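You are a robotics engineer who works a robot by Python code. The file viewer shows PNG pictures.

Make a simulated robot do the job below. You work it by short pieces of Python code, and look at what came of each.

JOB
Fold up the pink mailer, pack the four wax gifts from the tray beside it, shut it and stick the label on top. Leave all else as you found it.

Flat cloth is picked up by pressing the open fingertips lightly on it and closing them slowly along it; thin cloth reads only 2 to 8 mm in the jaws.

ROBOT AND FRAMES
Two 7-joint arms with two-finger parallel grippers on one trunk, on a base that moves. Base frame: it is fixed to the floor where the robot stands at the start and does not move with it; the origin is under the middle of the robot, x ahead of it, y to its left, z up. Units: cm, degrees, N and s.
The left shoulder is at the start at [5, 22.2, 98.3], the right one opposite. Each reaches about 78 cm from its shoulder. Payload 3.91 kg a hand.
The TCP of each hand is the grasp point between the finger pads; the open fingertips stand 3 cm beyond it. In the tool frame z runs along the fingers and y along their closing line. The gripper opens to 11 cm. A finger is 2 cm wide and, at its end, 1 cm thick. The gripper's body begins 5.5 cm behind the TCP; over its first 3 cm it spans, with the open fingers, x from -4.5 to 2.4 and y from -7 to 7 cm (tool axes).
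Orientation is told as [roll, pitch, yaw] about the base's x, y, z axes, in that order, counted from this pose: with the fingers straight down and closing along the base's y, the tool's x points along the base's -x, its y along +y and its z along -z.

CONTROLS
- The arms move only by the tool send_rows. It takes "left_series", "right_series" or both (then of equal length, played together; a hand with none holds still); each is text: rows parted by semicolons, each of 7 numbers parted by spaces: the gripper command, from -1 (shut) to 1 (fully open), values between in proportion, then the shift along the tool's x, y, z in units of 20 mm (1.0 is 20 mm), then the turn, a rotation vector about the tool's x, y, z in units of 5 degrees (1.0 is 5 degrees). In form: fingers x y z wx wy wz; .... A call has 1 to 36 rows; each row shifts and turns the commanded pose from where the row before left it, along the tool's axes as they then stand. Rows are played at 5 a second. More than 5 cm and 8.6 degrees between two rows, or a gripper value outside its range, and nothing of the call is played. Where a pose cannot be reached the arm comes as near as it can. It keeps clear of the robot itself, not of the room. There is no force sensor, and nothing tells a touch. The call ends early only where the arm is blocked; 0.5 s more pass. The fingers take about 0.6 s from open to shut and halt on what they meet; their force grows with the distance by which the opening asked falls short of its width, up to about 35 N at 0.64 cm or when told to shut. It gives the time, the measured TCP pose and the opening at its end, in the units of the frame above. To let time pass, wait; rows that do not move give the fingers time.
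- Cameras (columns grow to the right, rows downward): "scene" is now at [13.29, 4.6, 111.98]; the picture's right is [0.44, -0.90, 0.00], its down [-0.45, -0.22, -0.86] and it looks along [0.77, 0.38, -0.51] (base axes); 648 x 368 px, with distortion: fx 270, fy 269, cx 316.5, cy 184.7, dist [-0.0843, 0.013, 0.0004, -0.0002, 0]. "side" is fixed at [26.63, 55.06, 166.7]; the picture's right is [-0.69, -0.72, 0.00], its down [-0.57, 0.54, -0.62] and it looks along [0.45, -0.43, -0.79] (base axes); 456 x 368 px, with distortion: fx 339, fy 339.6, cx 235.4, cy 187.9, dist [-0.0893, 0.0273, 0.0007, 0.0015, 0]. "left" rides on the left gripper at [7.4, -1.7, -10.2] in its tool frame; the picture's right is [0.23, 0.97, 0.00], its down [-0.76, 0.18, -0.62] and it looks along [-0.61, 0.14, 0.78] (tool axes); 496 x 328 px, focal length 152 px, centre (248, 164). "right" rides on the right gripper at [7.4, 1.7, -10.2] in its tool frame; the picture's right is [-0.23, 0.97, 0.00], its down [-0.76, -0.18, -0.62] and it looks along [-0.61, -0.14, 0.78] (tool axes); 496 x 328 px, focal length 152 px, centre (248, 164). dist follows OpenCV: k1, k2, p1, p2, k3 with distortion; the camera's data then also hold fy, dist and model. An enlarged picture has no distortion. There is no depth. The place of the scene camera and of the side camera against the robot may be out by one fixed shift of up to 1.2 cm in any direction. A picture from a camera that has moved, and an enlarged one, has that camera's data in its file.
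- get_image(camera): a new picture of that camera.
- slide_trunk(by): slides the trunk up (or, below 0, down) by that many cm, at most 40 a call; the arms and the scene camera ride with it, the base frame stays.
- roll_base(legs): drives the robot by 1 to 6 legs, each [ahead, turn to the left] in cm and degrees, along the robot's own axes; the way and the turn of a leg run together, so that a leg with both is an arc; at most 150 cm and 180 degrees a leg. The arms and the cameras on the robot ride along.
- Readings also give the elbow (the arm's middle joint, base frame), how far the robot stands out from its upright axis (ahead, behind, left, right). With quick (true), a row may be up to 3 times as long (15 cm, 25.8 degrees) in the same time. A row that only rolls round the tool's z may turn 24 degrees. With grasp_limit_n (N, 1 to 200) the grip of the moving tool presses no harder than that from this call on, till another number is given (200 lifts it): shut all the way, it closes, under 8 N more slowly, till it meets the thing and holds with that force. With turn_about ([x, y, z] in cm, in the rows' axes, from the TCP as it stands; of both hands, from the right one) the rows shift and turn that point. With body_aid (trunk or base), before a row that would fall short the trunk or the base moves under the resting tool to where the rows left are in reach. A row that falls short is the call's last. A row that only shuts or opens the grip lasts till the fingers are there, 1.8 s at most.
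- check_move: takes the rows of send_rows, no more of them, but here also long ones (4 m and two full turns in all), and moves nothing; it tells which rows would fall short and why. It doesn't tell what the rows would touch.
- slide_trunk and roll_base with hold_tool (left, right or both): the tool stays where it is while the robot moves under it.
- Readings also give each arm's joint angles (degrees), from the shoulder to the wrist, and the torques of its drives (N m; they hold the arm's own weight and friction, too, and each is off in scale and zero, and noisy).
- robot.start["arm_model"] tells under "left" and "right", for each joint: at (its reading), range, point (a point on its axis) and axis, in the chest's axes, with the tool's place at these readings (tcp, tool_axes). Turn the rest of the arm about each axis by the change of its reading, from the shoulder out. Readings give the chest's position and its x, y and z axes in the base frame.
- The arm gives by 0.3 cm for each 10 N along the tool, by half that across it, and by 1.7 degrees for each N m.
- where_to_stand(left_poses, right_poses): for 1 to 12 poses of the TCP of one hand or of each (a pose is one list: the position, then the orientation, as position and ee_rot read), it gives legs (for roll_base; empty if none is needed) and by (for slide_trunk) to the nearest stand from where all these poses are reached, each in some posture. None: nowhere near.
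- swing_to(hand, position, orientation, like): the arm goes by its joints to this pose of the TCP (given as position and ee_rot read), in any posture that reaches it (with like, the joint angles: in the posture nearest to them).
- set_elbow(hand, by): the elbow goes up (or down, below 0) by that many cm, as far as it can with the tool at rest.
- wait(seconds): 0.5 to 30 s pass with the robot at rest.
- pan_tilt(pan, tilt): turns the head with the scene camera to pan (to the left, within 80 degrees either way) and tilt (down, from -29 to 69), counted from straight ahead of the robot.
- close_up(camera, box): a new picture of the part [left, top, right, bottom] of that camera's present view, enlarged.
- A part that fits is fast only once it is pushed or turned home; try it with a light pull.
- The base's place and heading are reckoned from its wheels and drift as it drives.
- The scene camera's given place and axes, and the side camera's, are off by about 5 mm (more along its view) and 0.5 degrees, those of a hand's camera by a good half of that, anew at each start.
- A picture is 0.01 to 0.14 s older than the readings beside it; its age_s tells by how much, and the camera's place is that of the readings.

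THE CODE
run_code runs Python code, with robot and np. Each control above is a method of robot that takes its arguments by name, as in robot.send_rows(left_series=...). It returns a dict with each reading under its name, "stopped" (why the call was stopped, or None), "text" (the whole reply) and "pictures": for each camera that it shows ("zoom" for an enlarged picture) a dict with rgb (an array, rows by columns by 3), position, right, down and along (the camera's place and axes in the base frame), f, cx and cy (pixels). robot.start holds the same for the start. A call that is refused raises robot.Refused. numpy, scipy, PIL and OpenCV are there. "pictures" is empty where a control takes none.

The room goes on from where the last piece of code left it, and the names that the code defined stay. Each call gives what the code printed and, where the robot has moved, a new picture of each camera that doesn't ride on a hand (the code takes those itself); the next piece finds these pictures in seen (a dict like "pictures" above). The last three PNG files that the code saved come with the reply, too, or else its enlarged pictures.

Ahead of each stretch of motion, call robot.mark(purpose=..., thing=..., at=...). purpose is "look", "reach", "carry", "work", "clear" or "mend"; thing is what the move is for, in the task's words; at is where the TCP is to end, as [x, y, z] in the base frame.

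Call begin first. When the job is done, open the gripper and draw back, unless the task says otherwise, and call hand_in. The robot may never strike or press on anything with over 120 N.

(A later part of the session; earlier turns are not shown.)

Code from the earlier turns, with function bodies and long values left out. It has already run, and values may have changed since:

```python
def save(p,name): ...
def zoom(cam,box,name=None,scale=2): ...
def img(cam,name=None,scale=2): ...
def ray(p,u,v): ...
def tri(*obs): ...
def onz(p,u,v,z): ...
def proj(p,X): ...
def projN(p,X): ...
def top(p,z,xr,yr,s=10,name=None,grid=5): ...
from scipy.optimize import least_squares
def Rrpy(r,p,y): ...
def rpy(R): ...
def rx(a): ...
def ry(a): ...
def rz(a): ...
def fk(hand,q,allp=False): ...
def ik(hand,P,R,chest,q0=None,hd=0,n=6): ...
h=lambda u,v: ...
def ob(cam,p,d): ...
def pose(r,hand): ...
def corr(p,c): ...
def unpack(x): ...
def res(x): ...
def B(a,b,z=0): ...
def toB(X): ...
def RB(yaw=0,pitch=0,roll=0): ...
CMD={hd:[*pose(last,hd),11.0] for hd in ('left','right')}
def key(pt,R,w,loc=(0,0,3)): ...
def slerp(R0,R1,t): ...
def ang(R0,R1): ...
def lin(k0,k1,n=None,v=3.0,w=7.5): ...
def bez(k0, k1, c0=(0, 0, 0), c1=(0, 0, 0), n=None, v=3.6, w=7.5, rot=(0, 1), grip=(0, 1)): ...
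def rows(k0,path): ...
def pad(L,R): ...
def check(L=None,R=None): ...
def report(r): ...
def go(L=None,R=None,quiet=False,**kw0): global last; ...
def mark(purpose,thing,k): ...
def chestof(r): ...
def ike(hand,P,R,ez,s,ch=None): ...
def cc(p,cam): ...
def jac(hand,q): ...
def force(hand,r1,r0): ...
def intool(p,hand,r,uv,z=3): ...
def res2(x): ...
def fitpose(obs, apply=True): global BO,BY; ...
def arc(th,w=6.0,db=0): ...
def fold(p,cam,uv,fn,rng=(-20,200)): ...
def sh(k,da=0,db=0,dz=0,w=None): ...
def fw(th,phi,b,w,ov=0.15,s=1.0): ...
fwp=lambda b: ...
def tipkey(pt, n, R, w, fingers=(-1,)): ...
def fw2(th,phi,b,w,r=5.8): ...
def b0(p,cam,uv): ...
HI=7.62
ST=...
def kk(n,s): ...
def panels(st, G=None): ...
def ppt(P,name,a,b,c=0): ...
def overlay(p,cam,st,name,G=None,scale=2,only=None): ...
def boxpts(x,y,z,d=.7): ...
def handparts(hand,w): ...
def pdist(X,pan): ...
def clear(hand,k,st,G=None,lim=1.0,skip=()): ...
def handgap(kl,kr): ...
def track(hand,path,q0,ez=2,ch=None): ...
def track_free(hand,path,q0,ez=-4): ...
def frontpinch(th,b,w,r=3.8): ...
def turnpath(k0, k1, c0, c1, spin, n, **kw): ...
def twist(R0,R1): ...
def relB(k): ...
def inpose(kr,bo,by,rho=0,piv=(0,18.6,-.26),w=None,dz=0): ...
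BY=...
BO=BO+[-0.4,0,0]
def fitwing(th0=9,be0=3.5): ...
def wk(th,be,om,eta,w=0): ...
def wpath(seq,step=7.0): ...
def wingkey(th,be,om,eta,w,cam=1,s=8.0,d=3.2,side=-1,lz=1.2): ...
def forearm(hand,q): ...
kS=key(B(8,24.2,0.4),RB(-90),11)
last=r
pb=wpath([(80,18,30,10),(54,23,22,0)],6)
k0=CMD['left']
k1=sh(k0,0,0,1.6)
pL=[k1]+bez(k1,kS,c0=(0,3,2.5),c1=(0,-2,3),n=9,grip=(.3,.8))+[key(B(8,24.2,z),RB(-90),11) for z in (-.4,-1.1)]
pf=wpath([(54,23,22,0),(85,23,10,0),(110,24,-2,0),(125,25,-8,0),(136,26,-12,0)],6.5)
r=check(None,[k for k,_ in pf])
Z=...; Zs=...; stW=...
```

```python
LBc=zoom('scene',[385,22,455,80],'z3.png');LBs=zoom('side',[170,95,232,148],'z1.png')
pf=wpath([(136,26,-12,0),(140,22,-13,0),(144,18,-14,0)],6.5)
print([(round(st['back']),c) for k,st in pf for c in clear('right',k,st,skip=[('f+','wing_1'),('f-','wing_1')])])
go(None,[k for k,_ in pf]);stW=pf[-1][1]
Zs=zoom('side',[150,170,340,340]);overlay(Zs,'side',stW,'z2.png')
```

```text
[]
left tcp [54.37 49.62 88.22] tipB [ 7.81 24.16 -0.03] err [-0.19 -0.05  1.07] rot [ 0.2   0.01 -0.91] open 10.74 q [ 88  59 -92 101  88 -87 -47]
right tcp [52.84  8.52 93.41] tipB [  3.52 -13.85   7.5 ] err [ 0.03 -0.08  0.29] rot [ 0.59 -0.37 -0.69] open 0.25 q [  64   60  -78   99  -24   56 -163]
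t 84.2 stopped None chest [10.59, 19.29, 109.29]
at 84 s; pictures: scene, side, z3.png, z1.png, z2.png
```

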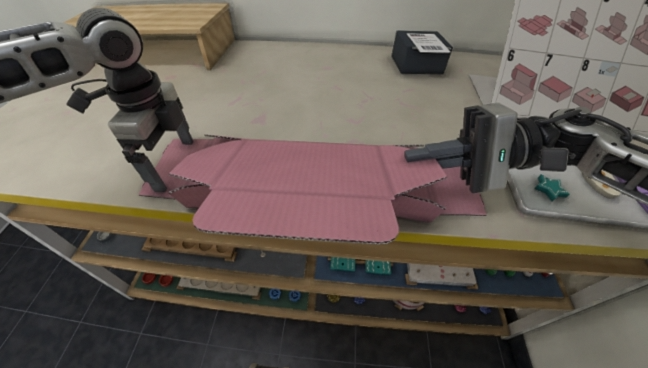

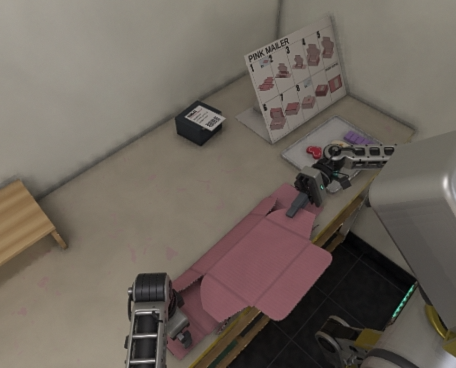

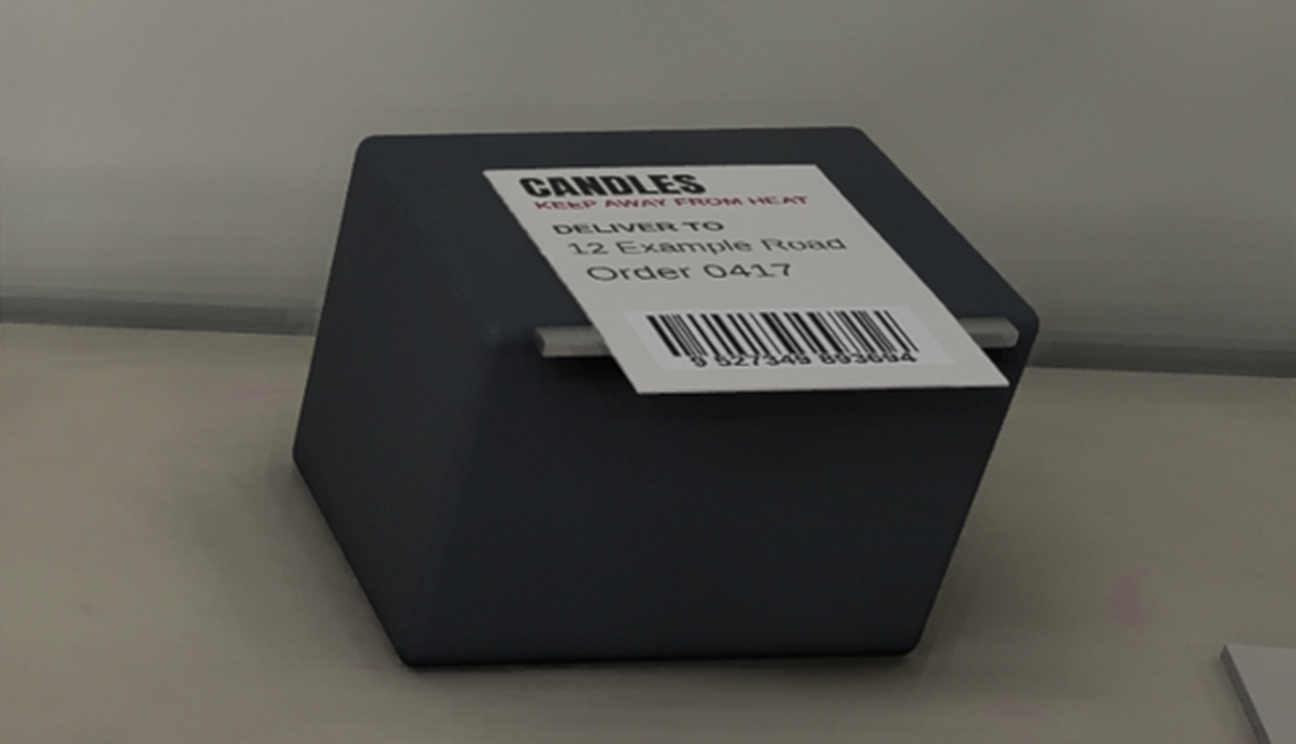

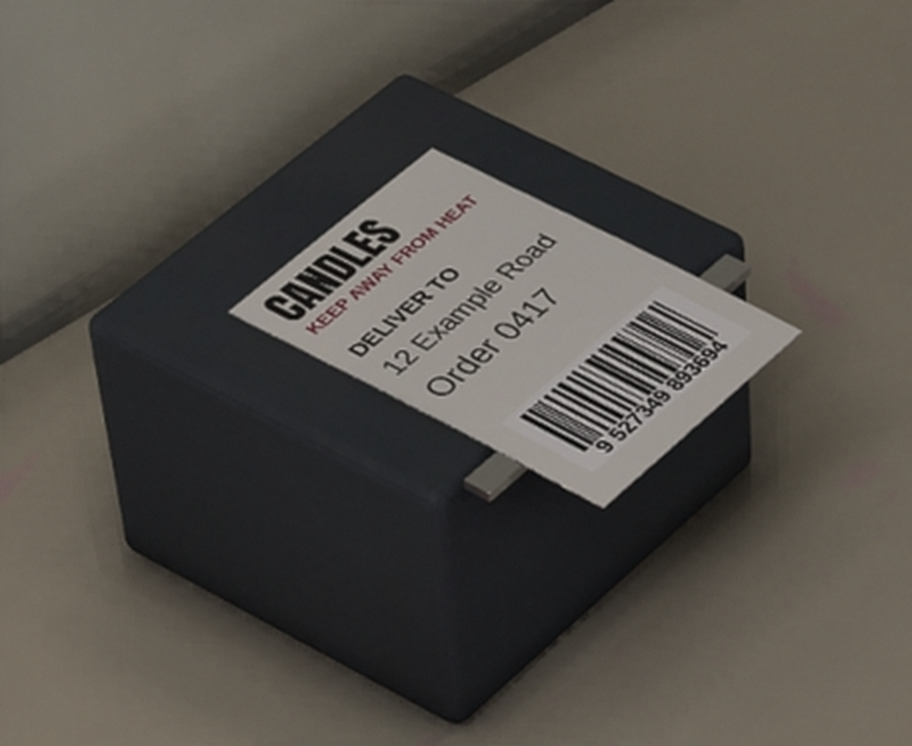

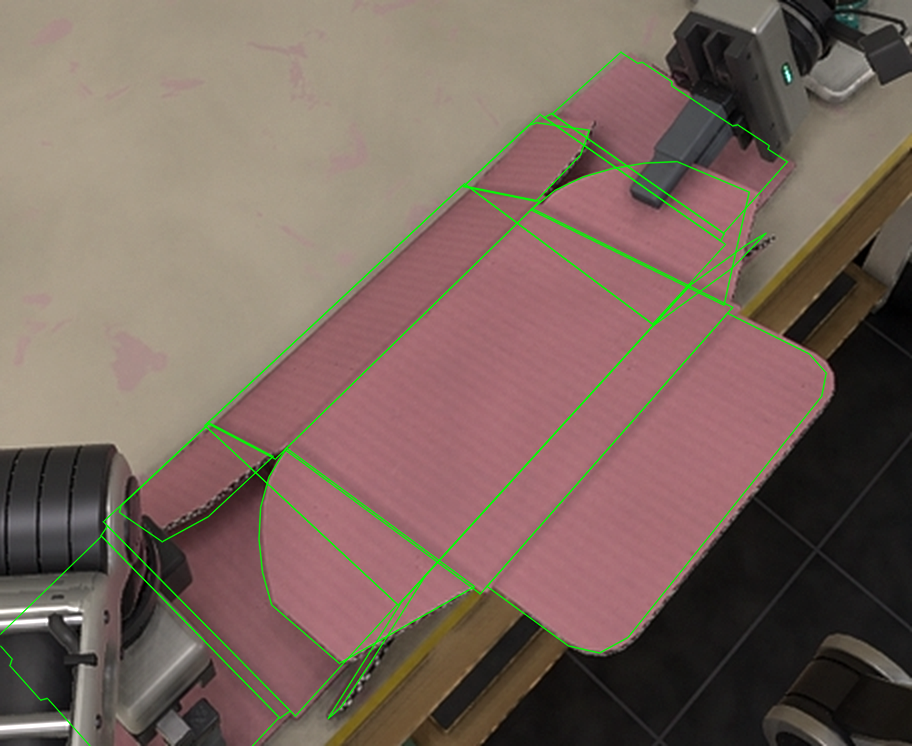

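```python
pb=wpath([(144,18,-14,0),(130,22,-9,0),(108,16,-3,0),(76,3,2,0)],7.5)
ke=pb[-1][0]
mark('work','pink mailer back wall',ke)
go(None,[k for k,_ in pb]+[[ke[0],ke[1],5.0]]);stW=pb[-1][1]
Z=zoom('scene',[150,0,500,250]);overlay(Z,'scene',stW,'z2.png');Zs=zoom('side',[110,140,340,340]);overlay(Zs,'side',stW,'z1.png');Zr=img('right');overlay(Zr,'right',stW,'z3.png')
```

```text
left tcp [54.4  49.64 88.22] tipB [ 7.85 24.18 -0.03] err [-0.15 -0.03  1.07] rot [ 0.31 -0.08 -0.41] open 10.74 q [ 88  59 -92 101  88 -87 -46]
right tcp [67.77  9.36 98.97] tipB [ 18.76 -13.88  13.7 ] err [ 0.04  0.   -0.13] rot [-0.05 -0.1  -0.  ] open 5.01 q [ 78  37 -88  56  -2  70 -89]
t 88.4 stopped None chest [10.62, 19.38, 109.41]
at 88 s; pictures: scene, side, z2.png, z1.png, z3.png
```

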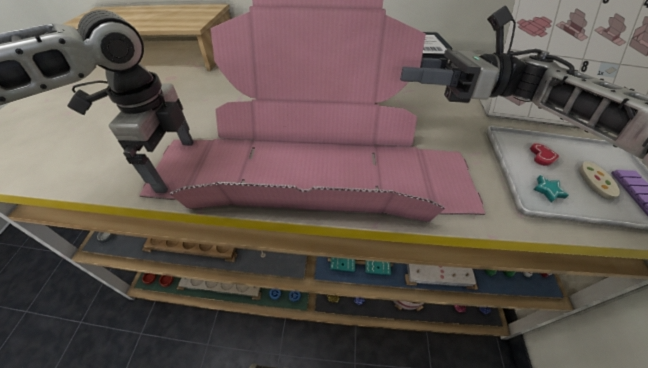

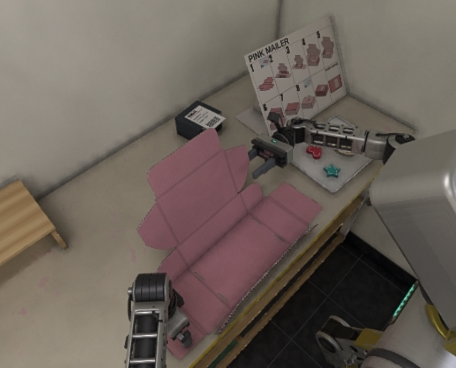

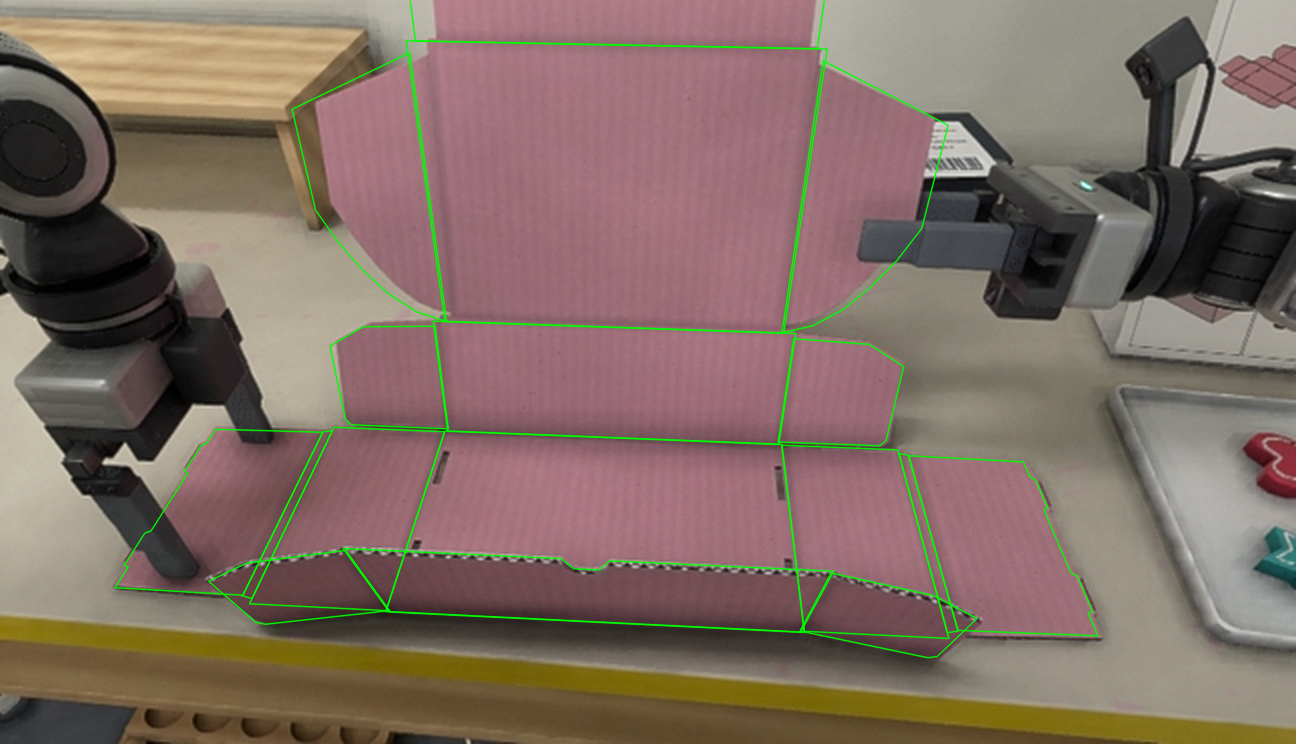

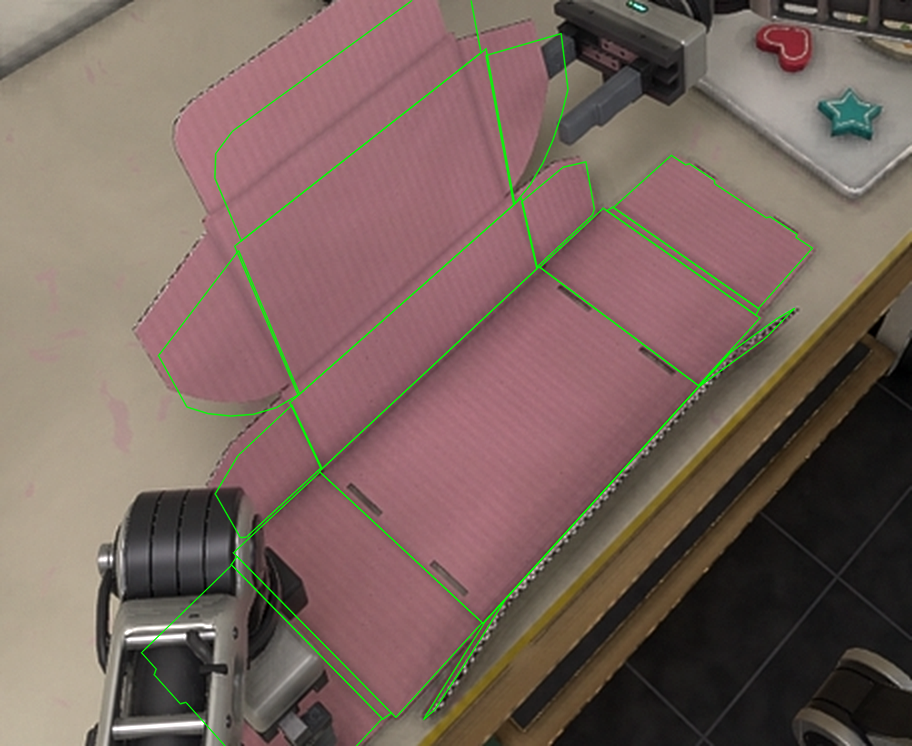

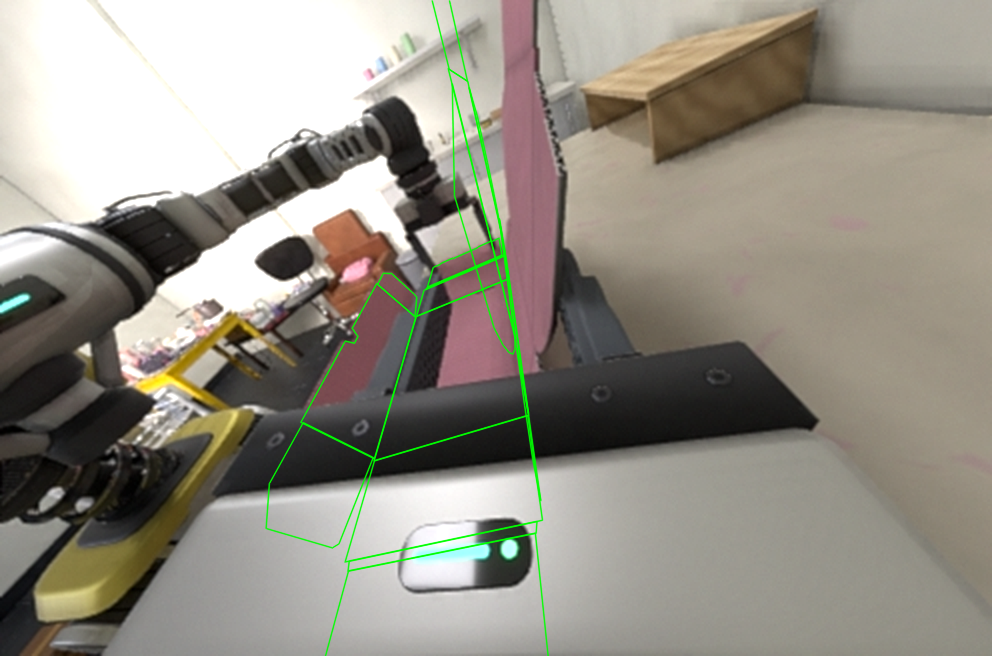

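```python
def dirR(z,xh):
    z=np.array(z,float);z/=np.linalg.norm(z);x=np.array(xh,float);x-=z*(x@z);x/=np.linalg.norm(x);return rz(BY)@np.stack([x,np.cross(z,x),z],1)
def poke(side,down,fwd):
    # fingers pointing inward from that side, tilted down, turned ahead by fwd; camera on top
    d,f=np.radians([down,fwd]);return dirR([np.cos(d)*np.sin(f),-side*np.cos(d)*np.cos(f),-np.sin(d)],[0,0,1])
def fitstate(obs,free,st,posefree=True,apply=True):
    global BO,BY
    def f(x):
        s=dict(st);s.update({k:x[3+i] for i,k in enumerate(free)});P=panels(s);bo=np.array([x[0],x[1],85.25]) if posefree else BO;by=x[2] if posefree else BY
        return np.r_[np.concatenate([proj(cc(p,c),bo+rz(by)@ppt(P,*pt))-h(*uv) for p,c,pt,uv in obs]),(x[:3]-[BO[0],BO[1],BY])*.3]
    s=least_squares(f,[BO[0],BO[1],BY]+[st[k] for k in free],loss='soft_l1');new={k:round(float(s.x[3+i]),1) for i,k in enumerate(free)}
    print('pose',s.x[:3],new,'res',s.fun[:-3].round(1))
    if apply:
        st.update(new)
        if posefree: BO=np.array([s.x[0],s.x[1],85.25]);BY=s.x[2]
k0=CMD['right'];k1=[k0[0]-k0[1]@[0,0,5.5],k0[1],5.0]
kE=key(B(19.0,-21.5,4.0),poke(-1,40,0),0)
pR=lin(k0,k1,n=3)+bez(k1,kE,c0=-k0[1]@[0,0,2],c1=(0,-1.5,1.5),n=7,grip=(.1,.7))
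ST.update(back=67,lid=0)
print([c for k in pR[2:] for c in clear('right',k,ST)]);r=check(None,pR)
if 'fall short' not in r['text']:
    mark('reach','pink mailer right back ear',kE)
    go(None,pR,grasp_limit_n=200);print(forearm('right',last['right_joint angles']))
    Z=zoom('scene',[150,0,500,250]);overlay(Z,'scene',ST,'z2.png');Zs=zoom('side',[110,120,340,340]);overlay(Zs,'side',ST,'z1.png');Zr=img('right');overlay(Zr,'right',ST,'z3.png')
```

```text
[]
check: every row is in reach
left tcp [54.4  49.64 88.22] tipB [ 7.85 24.18 -0.03] err [-0.15 -0.03  1.07] rot [ 0.31 -0.08 -0.41] open 10.74 q [ 88  59 -92 101  88 -87 -46]
right tcp [68.56  2.33 91.15] tipB [ 19.02 -21.64   3.97] err [ 0.   -0.14 -0.03] rot [ 0.03 -0.38 -0.07] open 0.0 q [  90   37 -106   53  -29   72  -91]
t 90.9 stopped None chest [10.61, 19.37, 109.5]
(13.9, array([ 42., -18., 109.]), array([ 69., -12., 103.]))
at 91 s; pictures: scene, side, z2.png, z1.png, z3.png
```

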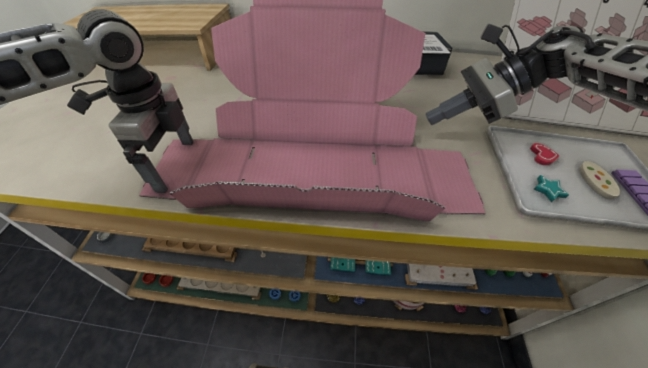

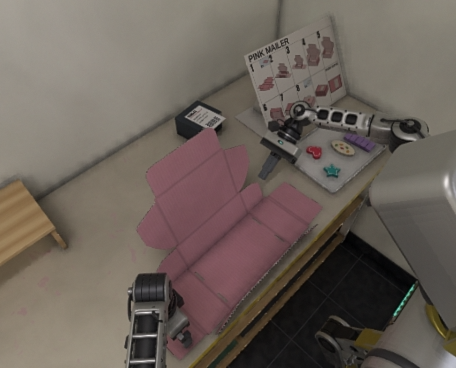

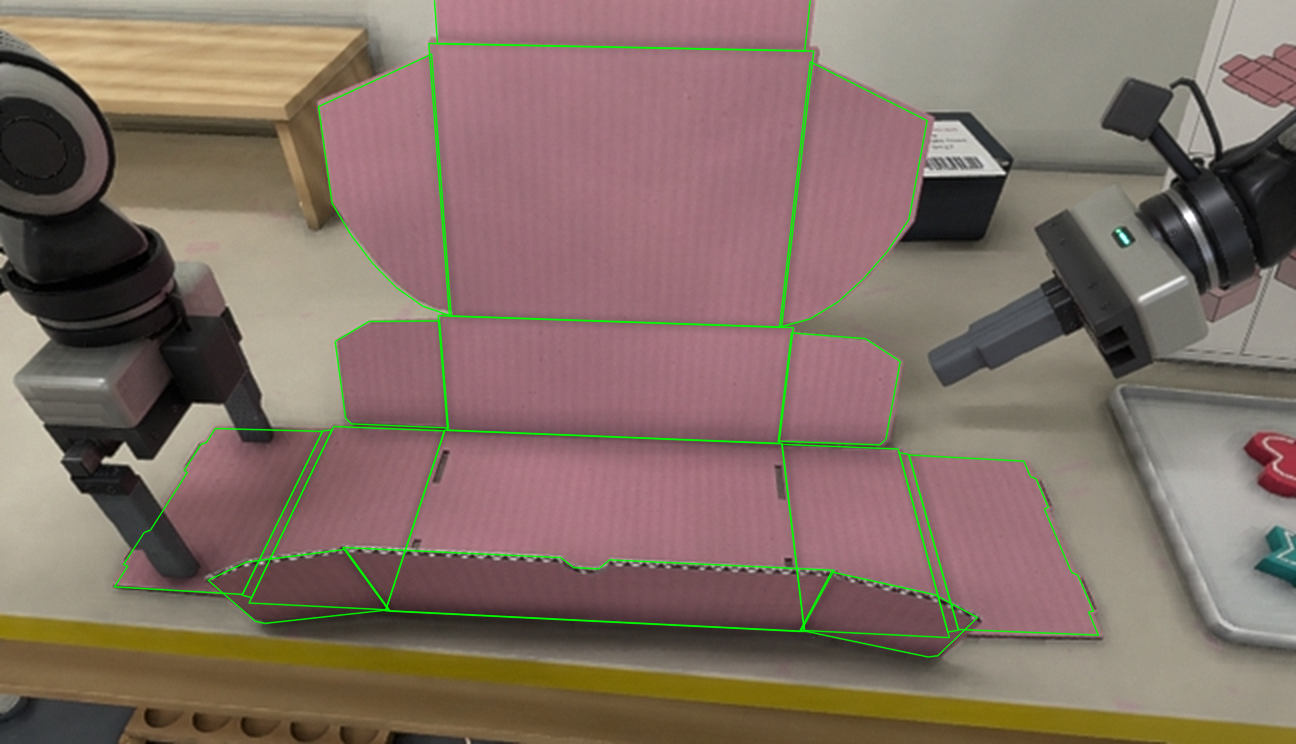

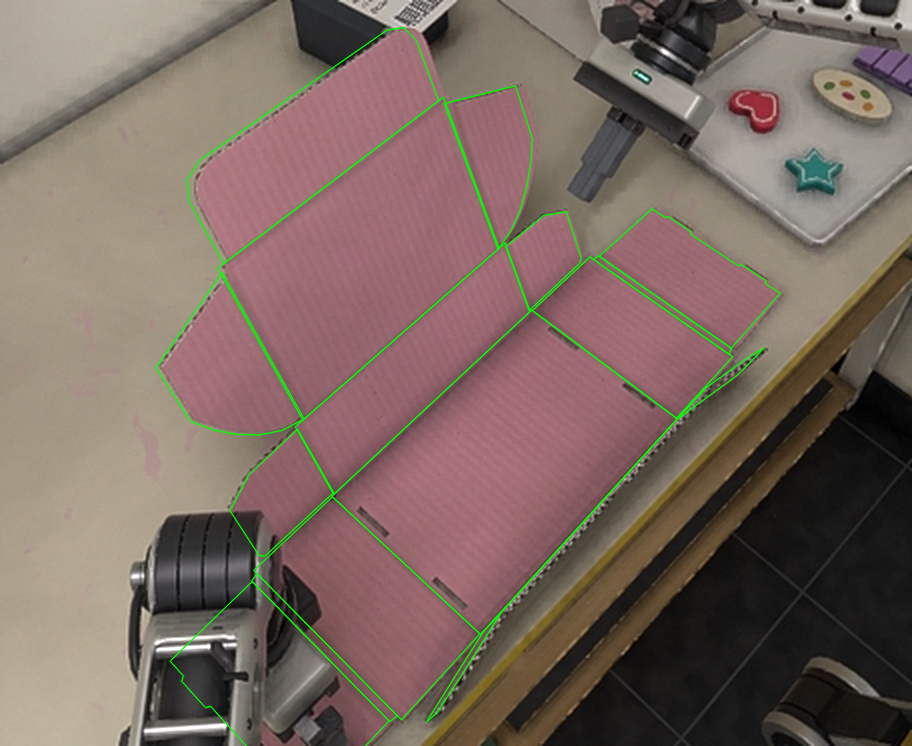

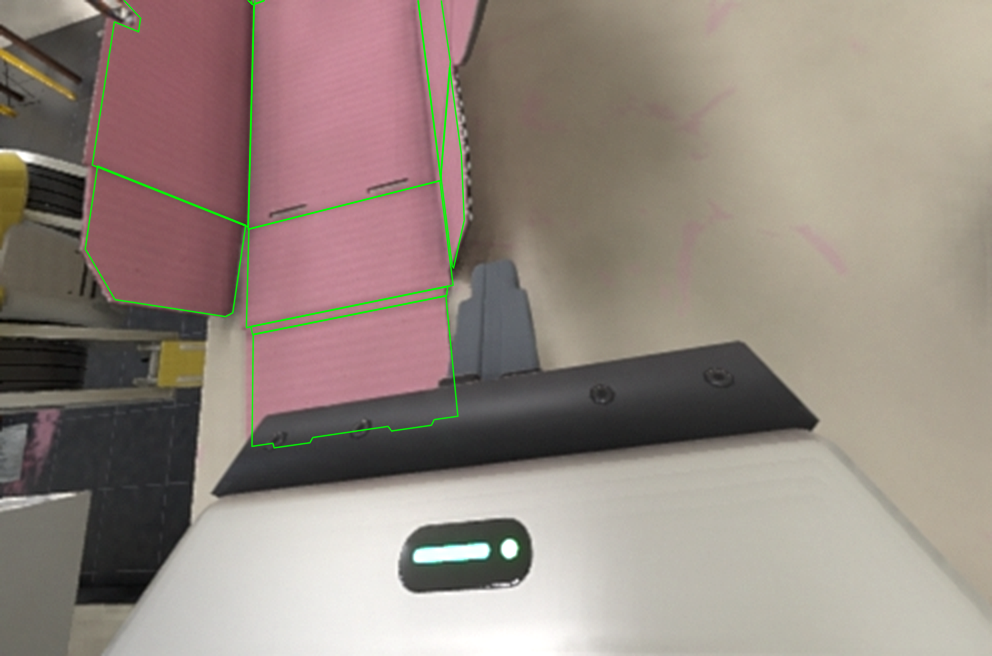

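```python
fitstate([(Z,'scene',('sb_1',HI,.74,.13),(1102,637)),(Z,'scene',('sb_1',HI,14.9,.13),(1026,463)),(Z,'scene',('sb1',HI,.74,.13),(114,586)),(Z,'scene',('floor',11.87,11.17,.13),(442,467)),(Z,'scene',('floor',11.87,-11.17,.13),(780,482)),
 (Zs,'side',('floor',3.75,-11.17,.13),(639,395)),(Zs,'side',('floor',3.75,11.17,.13),(450,594)),(Zs,'side',('floor',11.87,11.17,.13),(373,522)),(Zs,'side',('floor',11.87,-11.17,.13),(564,338)),(Zr,'right',('floor',3.75,-11.17,.13),(288,210)),(Zr,'right',('floor',11.87,-11.17,.13),(388,185))],[],ST)
def inside(q,pl):
    A=np.array(pl);Bq=np.roll(A,-1,0);E=Bq-A
    return (((A[:,1]>q[:,None,1])!=(Bq[:,1]>q[:,None,1]))&(q[:,None,0]<E[:,0]*(q[:,None,1]-A[:,1])/(E[:,1]+1e-12)+A[:,0])).sum(1)%2==1
def fingerpts(w,which=(1,-1)):
    P=np.r_[boxpts((-1,1),(w/2,w/2+.85),(2.8,3),.25),boxpts((-1,1),(w/2,w/2+1),(.3,2.8),.25),boxpts((-1,1),(w/2,w/2+1.6),(-5.5,.3),.3)]
    return np.concatenate([P*[1,g,1] for g in which])
def touch(R,w,st,name,u,v,face=-1,gap=0,which=(1,-1),loc=(0,0,3)):
    # hand with its point loc over (u,v) of the panel, slid along the normal till the fingers touch that face
    pan=panels(st)[name];o_,eu,ev,n,pl=pan;Rb=rz(-BY)@R;P0=o_+u*eu+v*ev-Rb@np.array(loc,float)
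    d=fingerpts(w,which)@Rb.T+P0-o_;m=inside(np.c_[d@eu,d@ev],pl);hgt=(d@n)[m]*face
    return [B(*(P0+n*face*(.13+gap-hgt.min()))),R,float(w)]
def earpath(name,side,wall,seq,v=3.0,u=4.6):
    out=[]
    for e,th,dn,fw_,gap in seq:
        st=dict(ST);st[kk(name,side)]=e;st[wall]=th;out.append((touch(poke(side,dn,fw_),0,st,kk(name,side),u,v,gap=gap),st))
    return out
pe=earpath('be',-1,'back',[(0,67,40,0,.7),(14,72,40,0,0),(34,75,40,2,0),(55,75,40,5,0),(76,72,40,9,0),(96,68,40,14,0),(114,65,40,19,0),(130,62,40,24,0)])
for k,st in pe: print(st['be_1'],toB(k[0]+k[1]@[0,0,3]),clear('right',k,st,lim=1.2,skip=[('f+','be_1'),('f-','be_1')]))
print([c for k in lin(CMD['right'],pe[0][0],n=4) for c in clear('right',k,ST,lim=.5)])
```

```text
pose [47.95 24.95  3.44] {} res [-0.1 -0.1  0.4 -0.7 -0.3 -0.  -0.3  0.  -0.4 -0.  -0.4  0.2 -0.1 -0.6 -0.  -0.2 -0.5  0.3 -0.5  0.8 -0.8  0.7]
0 [ 20.23 -16.08   1.21] ['f+/table 0.7', 'f-/table 0.7', 'cam/wing_1 1.1']
14 [ 17.43 -16.43   2.46] []
34 [ 15.11 -16.08   3.13] []
55 [ 13.54 -15.16   3.55] []
76 [ 12.64 -13.66   4.02] []
96 [ 12.5  -11.85   4.4 ] []
114 [ 12.91 -10.22   4.48] []
130 [13.62 -9.04  4.38] []
[]
at 91 s; pictures: none, as the robot has not moved
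```

```python
pe=earpath('be',-1,'back',[(0,67,37,0,.6)],v=4.0)+earpath('be',-1,'back',[(14,72,37,0,0),(34,75,38,2,0),(55,75,39,5,0),(76,72,40,9,0),(96,68,40,14,0),(114,65,40,19,0),(130,62,40,24,0)],v=3.1)
pR=bez(CMD['right'],pe[0][0],c0=(1.2,0,0),c1=(0,-2,0.5),n=3)+[k for k,_ in pe[1:]]
print([c for k in pR[:3] for c in clear('right',k,ST,lim=.5)]);r=check(None,pR)
if 'fall short' not in r['text']:
    mark('work','pink mailer right back ear',pR[-1])
    go(None,pR);stE=pe[-1][1]
    Z=zoom('scene',[150,0,500,250]);overlay(Z,'scene',stE,'z2.png');Zs=zoom('side',[110,120,340,340]);overlay(Zs,'side',stE,'z1.png');Zr=img('right');overlay(Zr,'right',stE,'z3.png')
```

```text
[]
check: every row is in reach
left tcp [54.4  49.64 88.22] tipB [ 7.93 24.26 -0.03] err [-0.15 -0.03  1.07] rot [ 0.11 -0.09 -0.51] open 10.74 q [ 88  59 -92 101  88 -87 -47]
right tcp [61.27 14.67 91.59] tipB [13.61 -8.96  4.41] err [-0.04  0.08 -0.05] rot [ 0.07  0.18 -0.01] open 0.0 q [ 109   39 -126  101  -44   18  -42]
t 93.4 stopped None chest [10.65, 19.33, 109.63]
at 93 s; pictures: scene, side, z2.png, z1.png, z3.png
```

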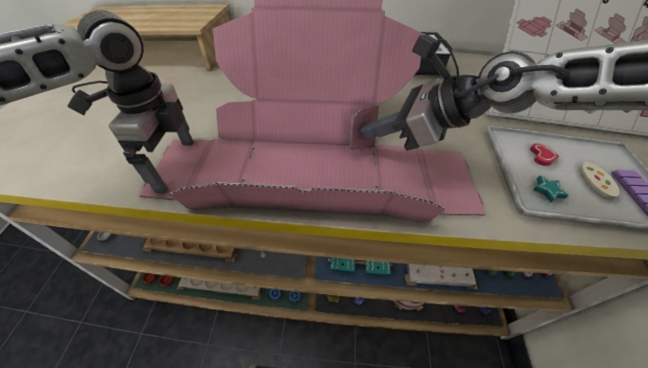

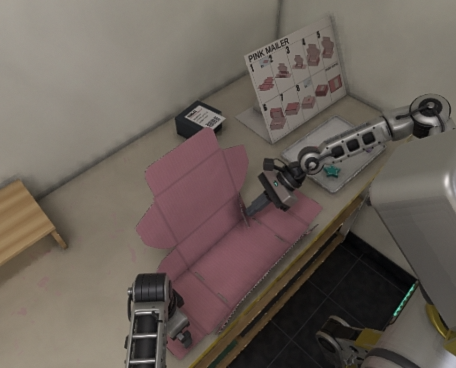

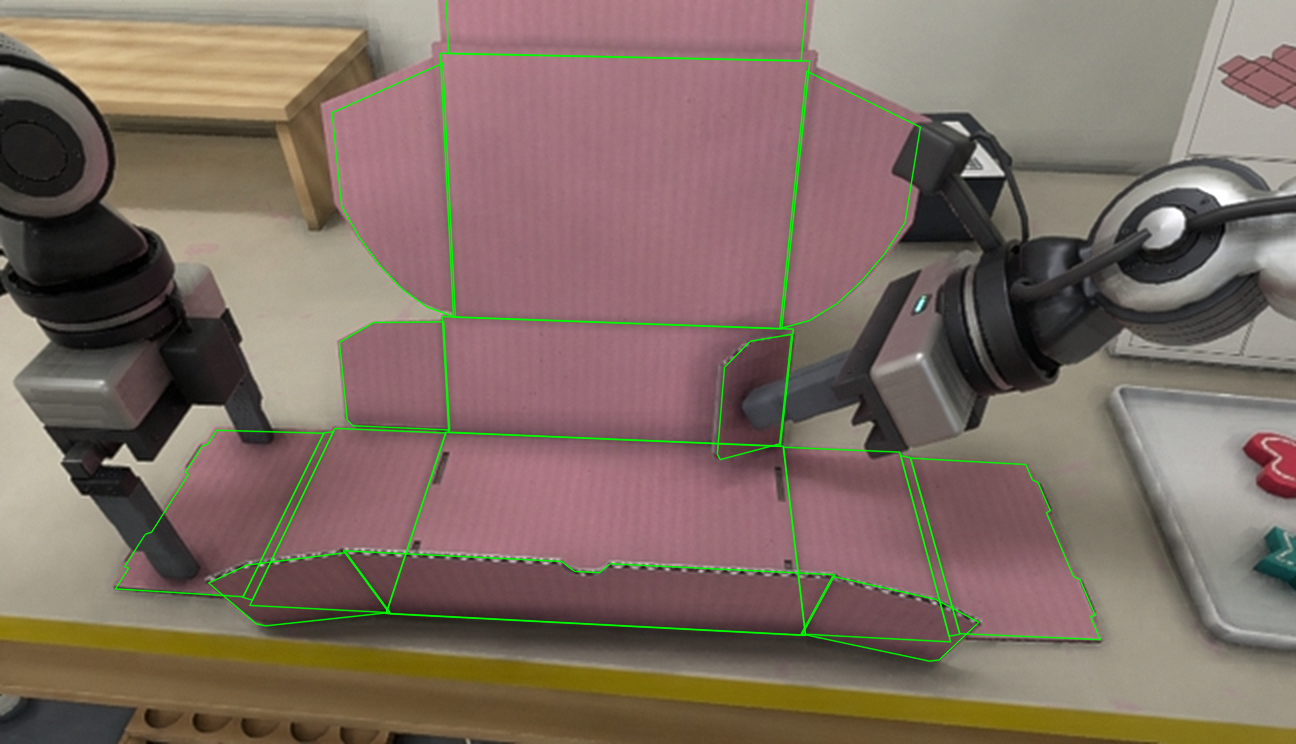

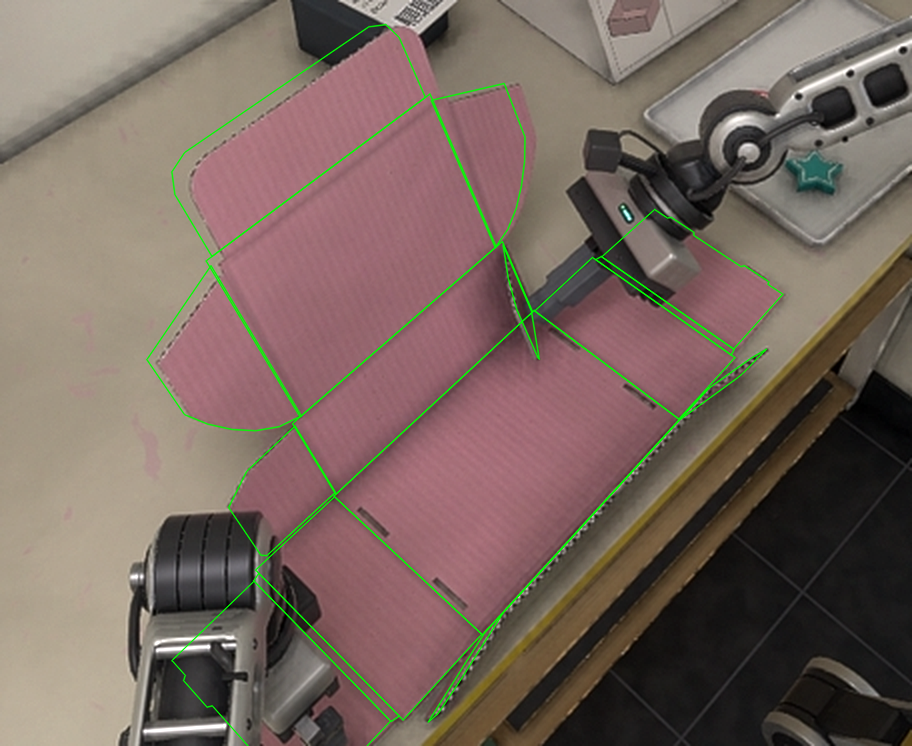

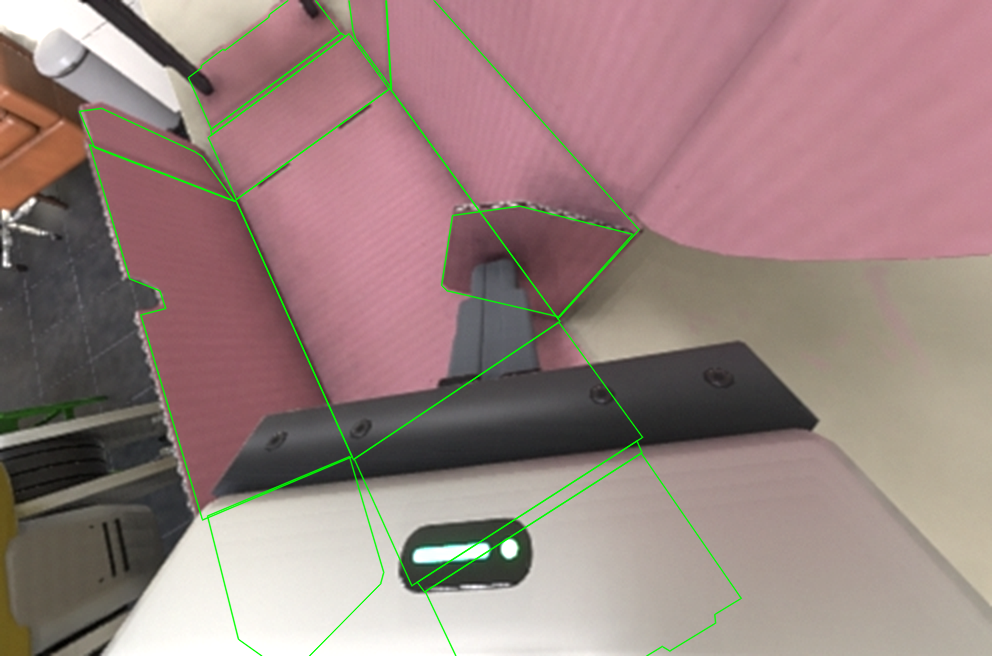

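```python
ST.update(be_1=72)
pe=earpath('fe',-1,'front',[(-10,77,38,14,.7),(8,80,38,12,0),(30,82,38,10,0),(53,82,39,7,0),(75,80,40,3,0),(96,78,40,-1,0),(115,77,40,-5,0),(133,76,40,-9,0)],v=3.4,u=4.7)
kM=key(B(7.0,-19.5,4.6),poke(-1,39,20),0)
k0=CMD['right']
pR=bez(k0,pe[0][0],c0=rz(BY)@[-3,-16,1.0],c1=rz(BY)@[-5,-12.5,0.5],n=11)
dense=sum([lin(a,b,n=3) for a,b in zip(pR[1:-1],pR[2:])],[])
print([toB(k[0]+k[1]@[0,0,3]) for k in pR]);bad=[c for k in dense for c in clear('right',k,ST,lim=.6)];print(bad)
for k,st in pe: print(st['fe_1'],toB(k[0]+k[1]@[0,0,3]),clear('right',k,st,lim=1.0,skip=[('f+','fe_1'),('f-','fe_1')]))
r=check(None,pR+[k for k,_ in pe[1:]])
```

```text
[array([ 13.21, -10.81,   4.57]), array([ 12.36, -13.14,   4.67]), array([ 10.95, -15.78,   4.71]), array([  8.89, -18.44,   4.65]), array([  6.19, -20.8 ,   4.46]), array([  2.98, -22.55,   4.14]), array([ -0.5 , -23.3 ,   3.68]), array([ -3.67, -22.42,   3.11]), array([ -5.04, -19.85,   2.65]), array([ -4.86, -17.37,   2.44]), array([ -4.33, -15.61,   2.36])]
['f+/be_1 0.0', 'f-/be_1 -0.1', 'f-/be_1 0.1']
-10 [ -4.33 -15.61   2.36] []
8 [ -1.43 -16.35   3.07] []
30 [  0.75 -16.2    3.41] []
53 [  2.55 -15.23   3.66] []
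75 [  3.63 -13.63   3.96] []
96 [  3.95 -11.81   4.19] []
115 [  3.77 -10.35   4.23] []
133 [ 3.17 -9.    4.16] []
check: every row is in reach
at 93 s; pictures: scene, side
```

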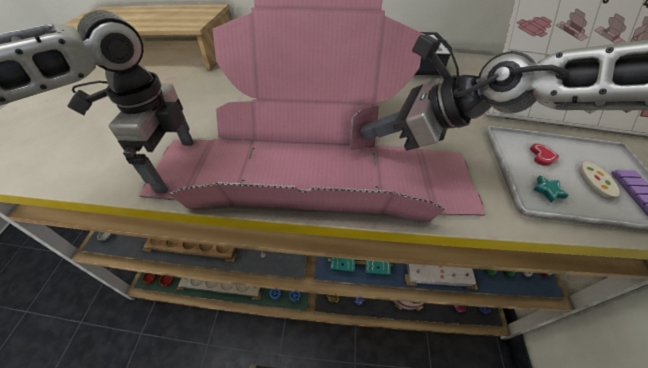

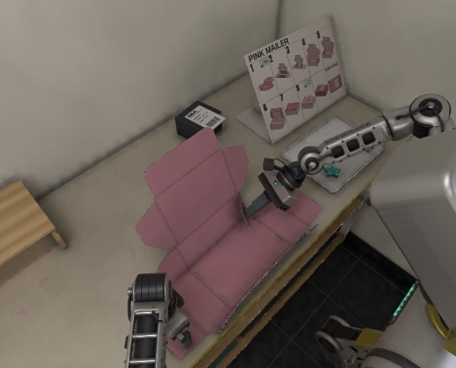

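```python
pR=bez(k0,pe[0][0],c0=rz(BY)@[-3,-13,1.0],c1=rz(BY)@[-4.5,-11,0.5],n=10)
dense=sum([lin(a,b,n=3) for a,b in zip(pR[2:-1],pR[3:])],[]);bad=[c for k in dense for c in clear('right',k,ST,lim=.6)];print(bad)
if not bad:
    mark('reach','pink mailer right front ear',pR[-1])
    go(None,pR,quiet=True)
    Zs0=zoom('side',[200,170,330,280]);overlay(Zs0,'side',ST,'z1.png')
    mark('work','pink mailer right front ear',pe[-1][0])
    go(None,[k for k,_ in pe[1:]]);stE=pe[-1][1]
    Z=zoom('scene',[150,0,500,250]);overlay(Z,'scene',stE,'z2.png');Zr=img('right');overlay(Zr,'right',stE,'z3.png')
```

```text
[]
left tcp [54.41 49.66 88.22] tipB [ 7.94 24.28 -0.03] err [-0.14 -0.01  1.07] rot [ 0.01 -0.2   0.19] open 10.74 q [ 90  59 -93 101  89 -87 -46]
right tcp [52.22 14.11 91.34] tipB [ 3.26 -8.81  4.16] err [ 0.09  0.19 -0.  ] rot [ 0.01 -0.06 -0.01] open 0.0 q [  94   48 -106  103  -43   48  -69]
t 97.8 stopped None chest [10.62, 19.29, 109.11]
at 98 s; pictures: scene, side, z1.png, z2.png, z3.png
```

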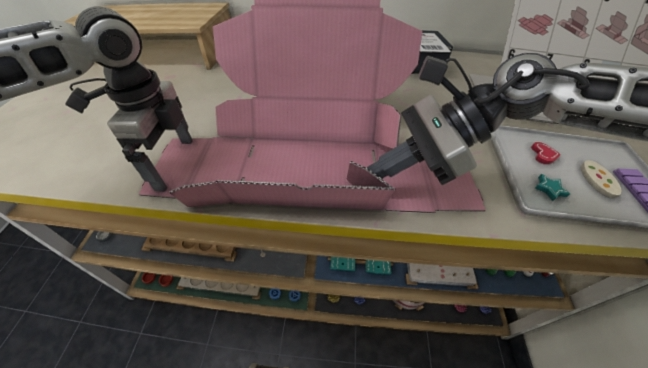

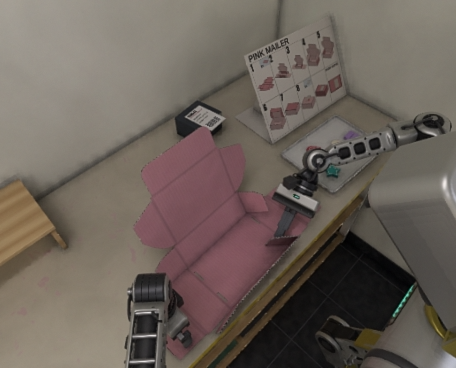

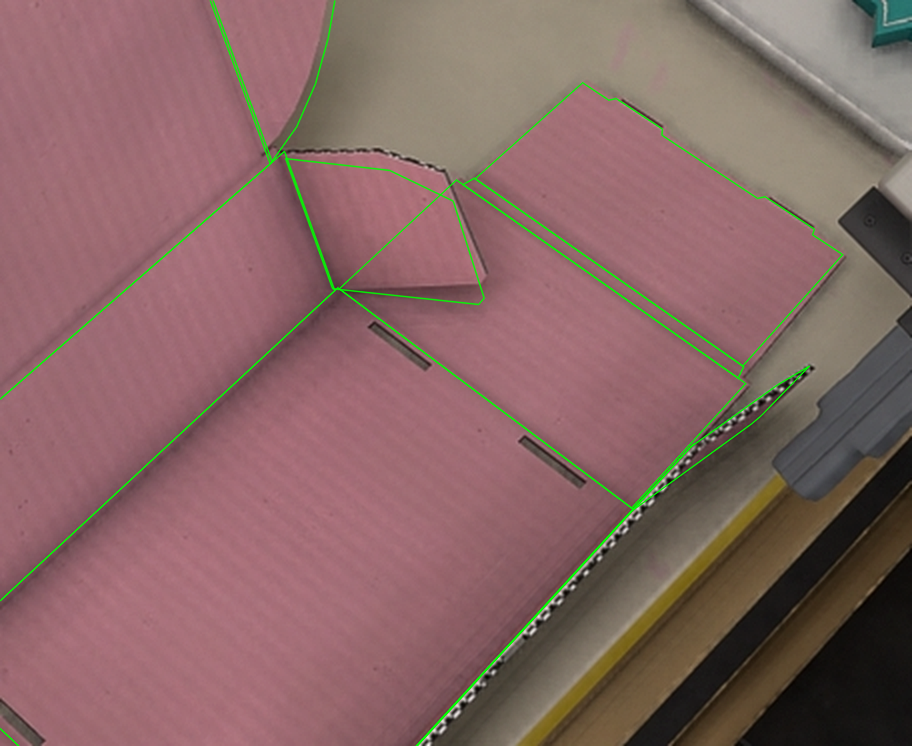

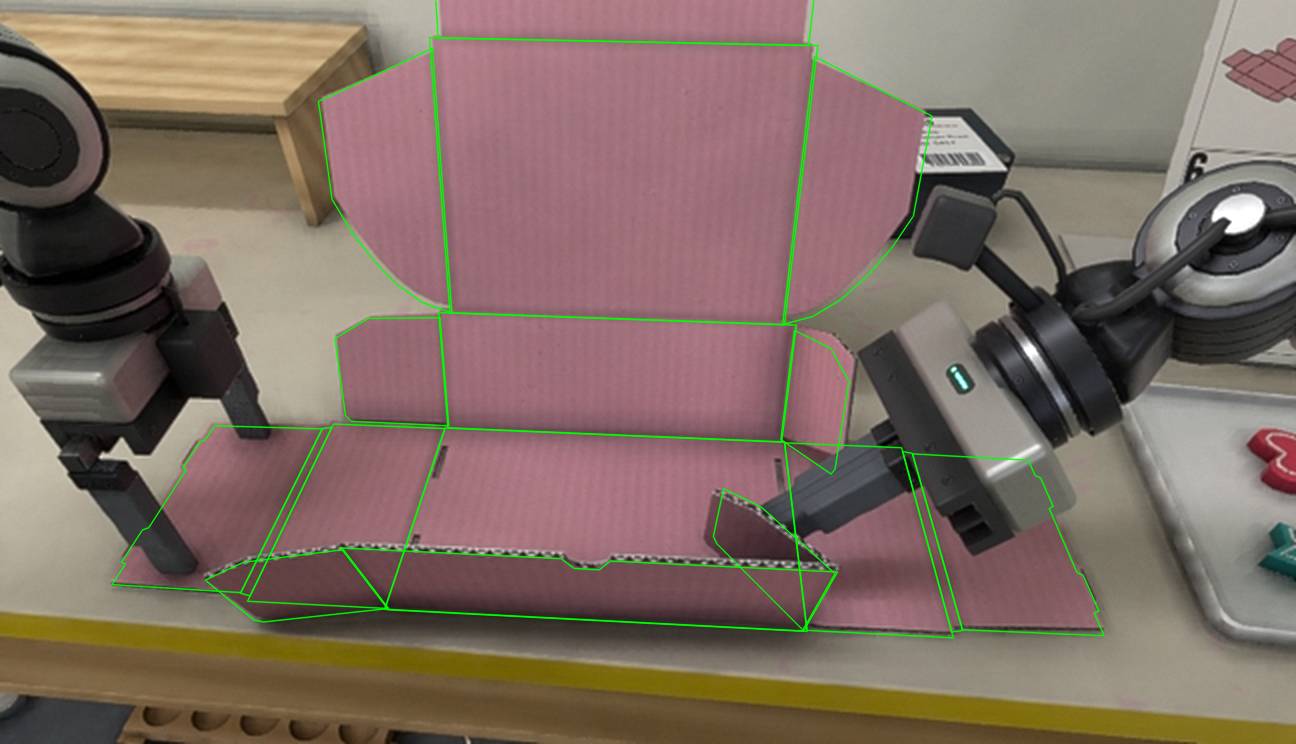

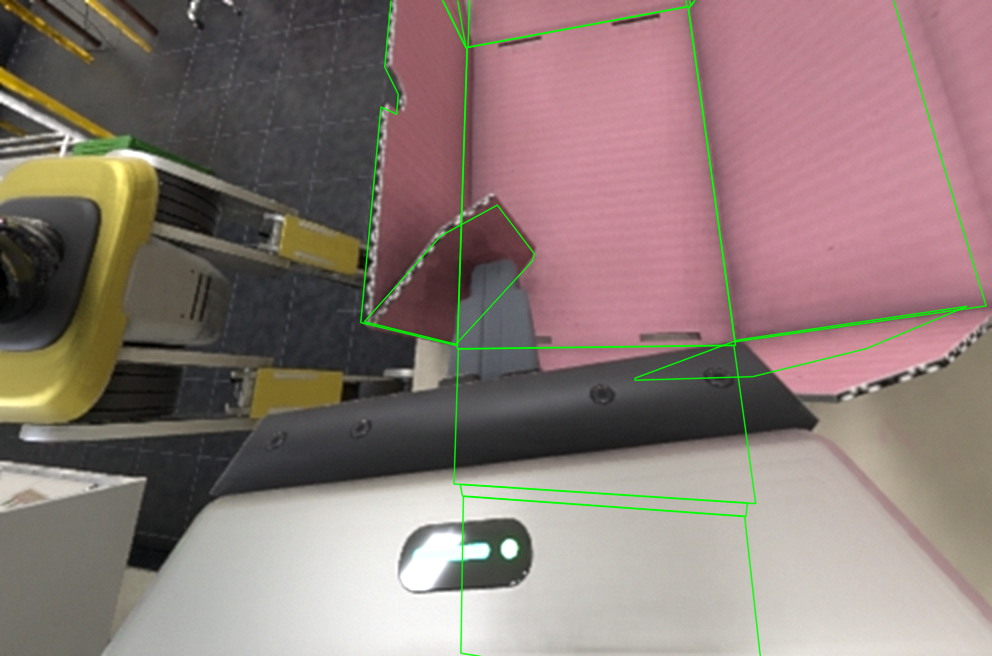

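```python
ST.update(be_1=65,back=65.5,front=77)
pe=earpath('fe',-1,'front',[(145,76,42,-13,0),(158,74,44,-17,0),(169,72,46,-20,0)],v=3.4,u=4.7)
for k,st in pe: print(st['fe_1'],toB(k[0]+k[1]@[0,0,3]),clear('right',k,st,lim=1.0,skip=[('f+','fe_1'),('f-','fe_1')]))
r=check(None,[k for k,_ in pe])
if 'fall short' not in r['text']:
    mark('work','pink mailer right front ear',pe[-1][0])
    go(None,[k for k,_ in pe]);stE=pe[-1][1]
    Z=zoom('scene',[290,120,450,225]);overlay(Z,'scene',stE,'z2.png');Zs=zoom('side',[230,200,330,290]);overlay(Zs,'side',stE,'z1.png');Zr=img('right');overlay(Zr,'right',stE,'z3.png')
```

```text
145 [ 2.61 -8.22  4.02] []
158 [ 1.65 -7.5   3.88] []
169 [ 0.71 -7.05  3.68] ['f-/front 0.8']
check: every row is in reach
left tcp [54.41 49.66 88.22] tipB [ 7.94 24.28 -0.03] err [-0.14 -0.01  1.07] rot [ 0.11 -0.19  0.19] open 10.74 q [ 90  59 -93 101  89 -87 -46]
right tcp [49.84 16.08 91.11] tipB [ 0.65 -7.    3.71] err [-0.07  0.04  0.02] rot [ 0.12 -0.03 -0.11] open 0.0 q [  96   41 -107  103  -46   53  -69]
t 98.9 stopped None chest [10.63, 19.28, 109.1]
at 99 s; pictures: scene, side, z2.png, z1.png, z3.png
```

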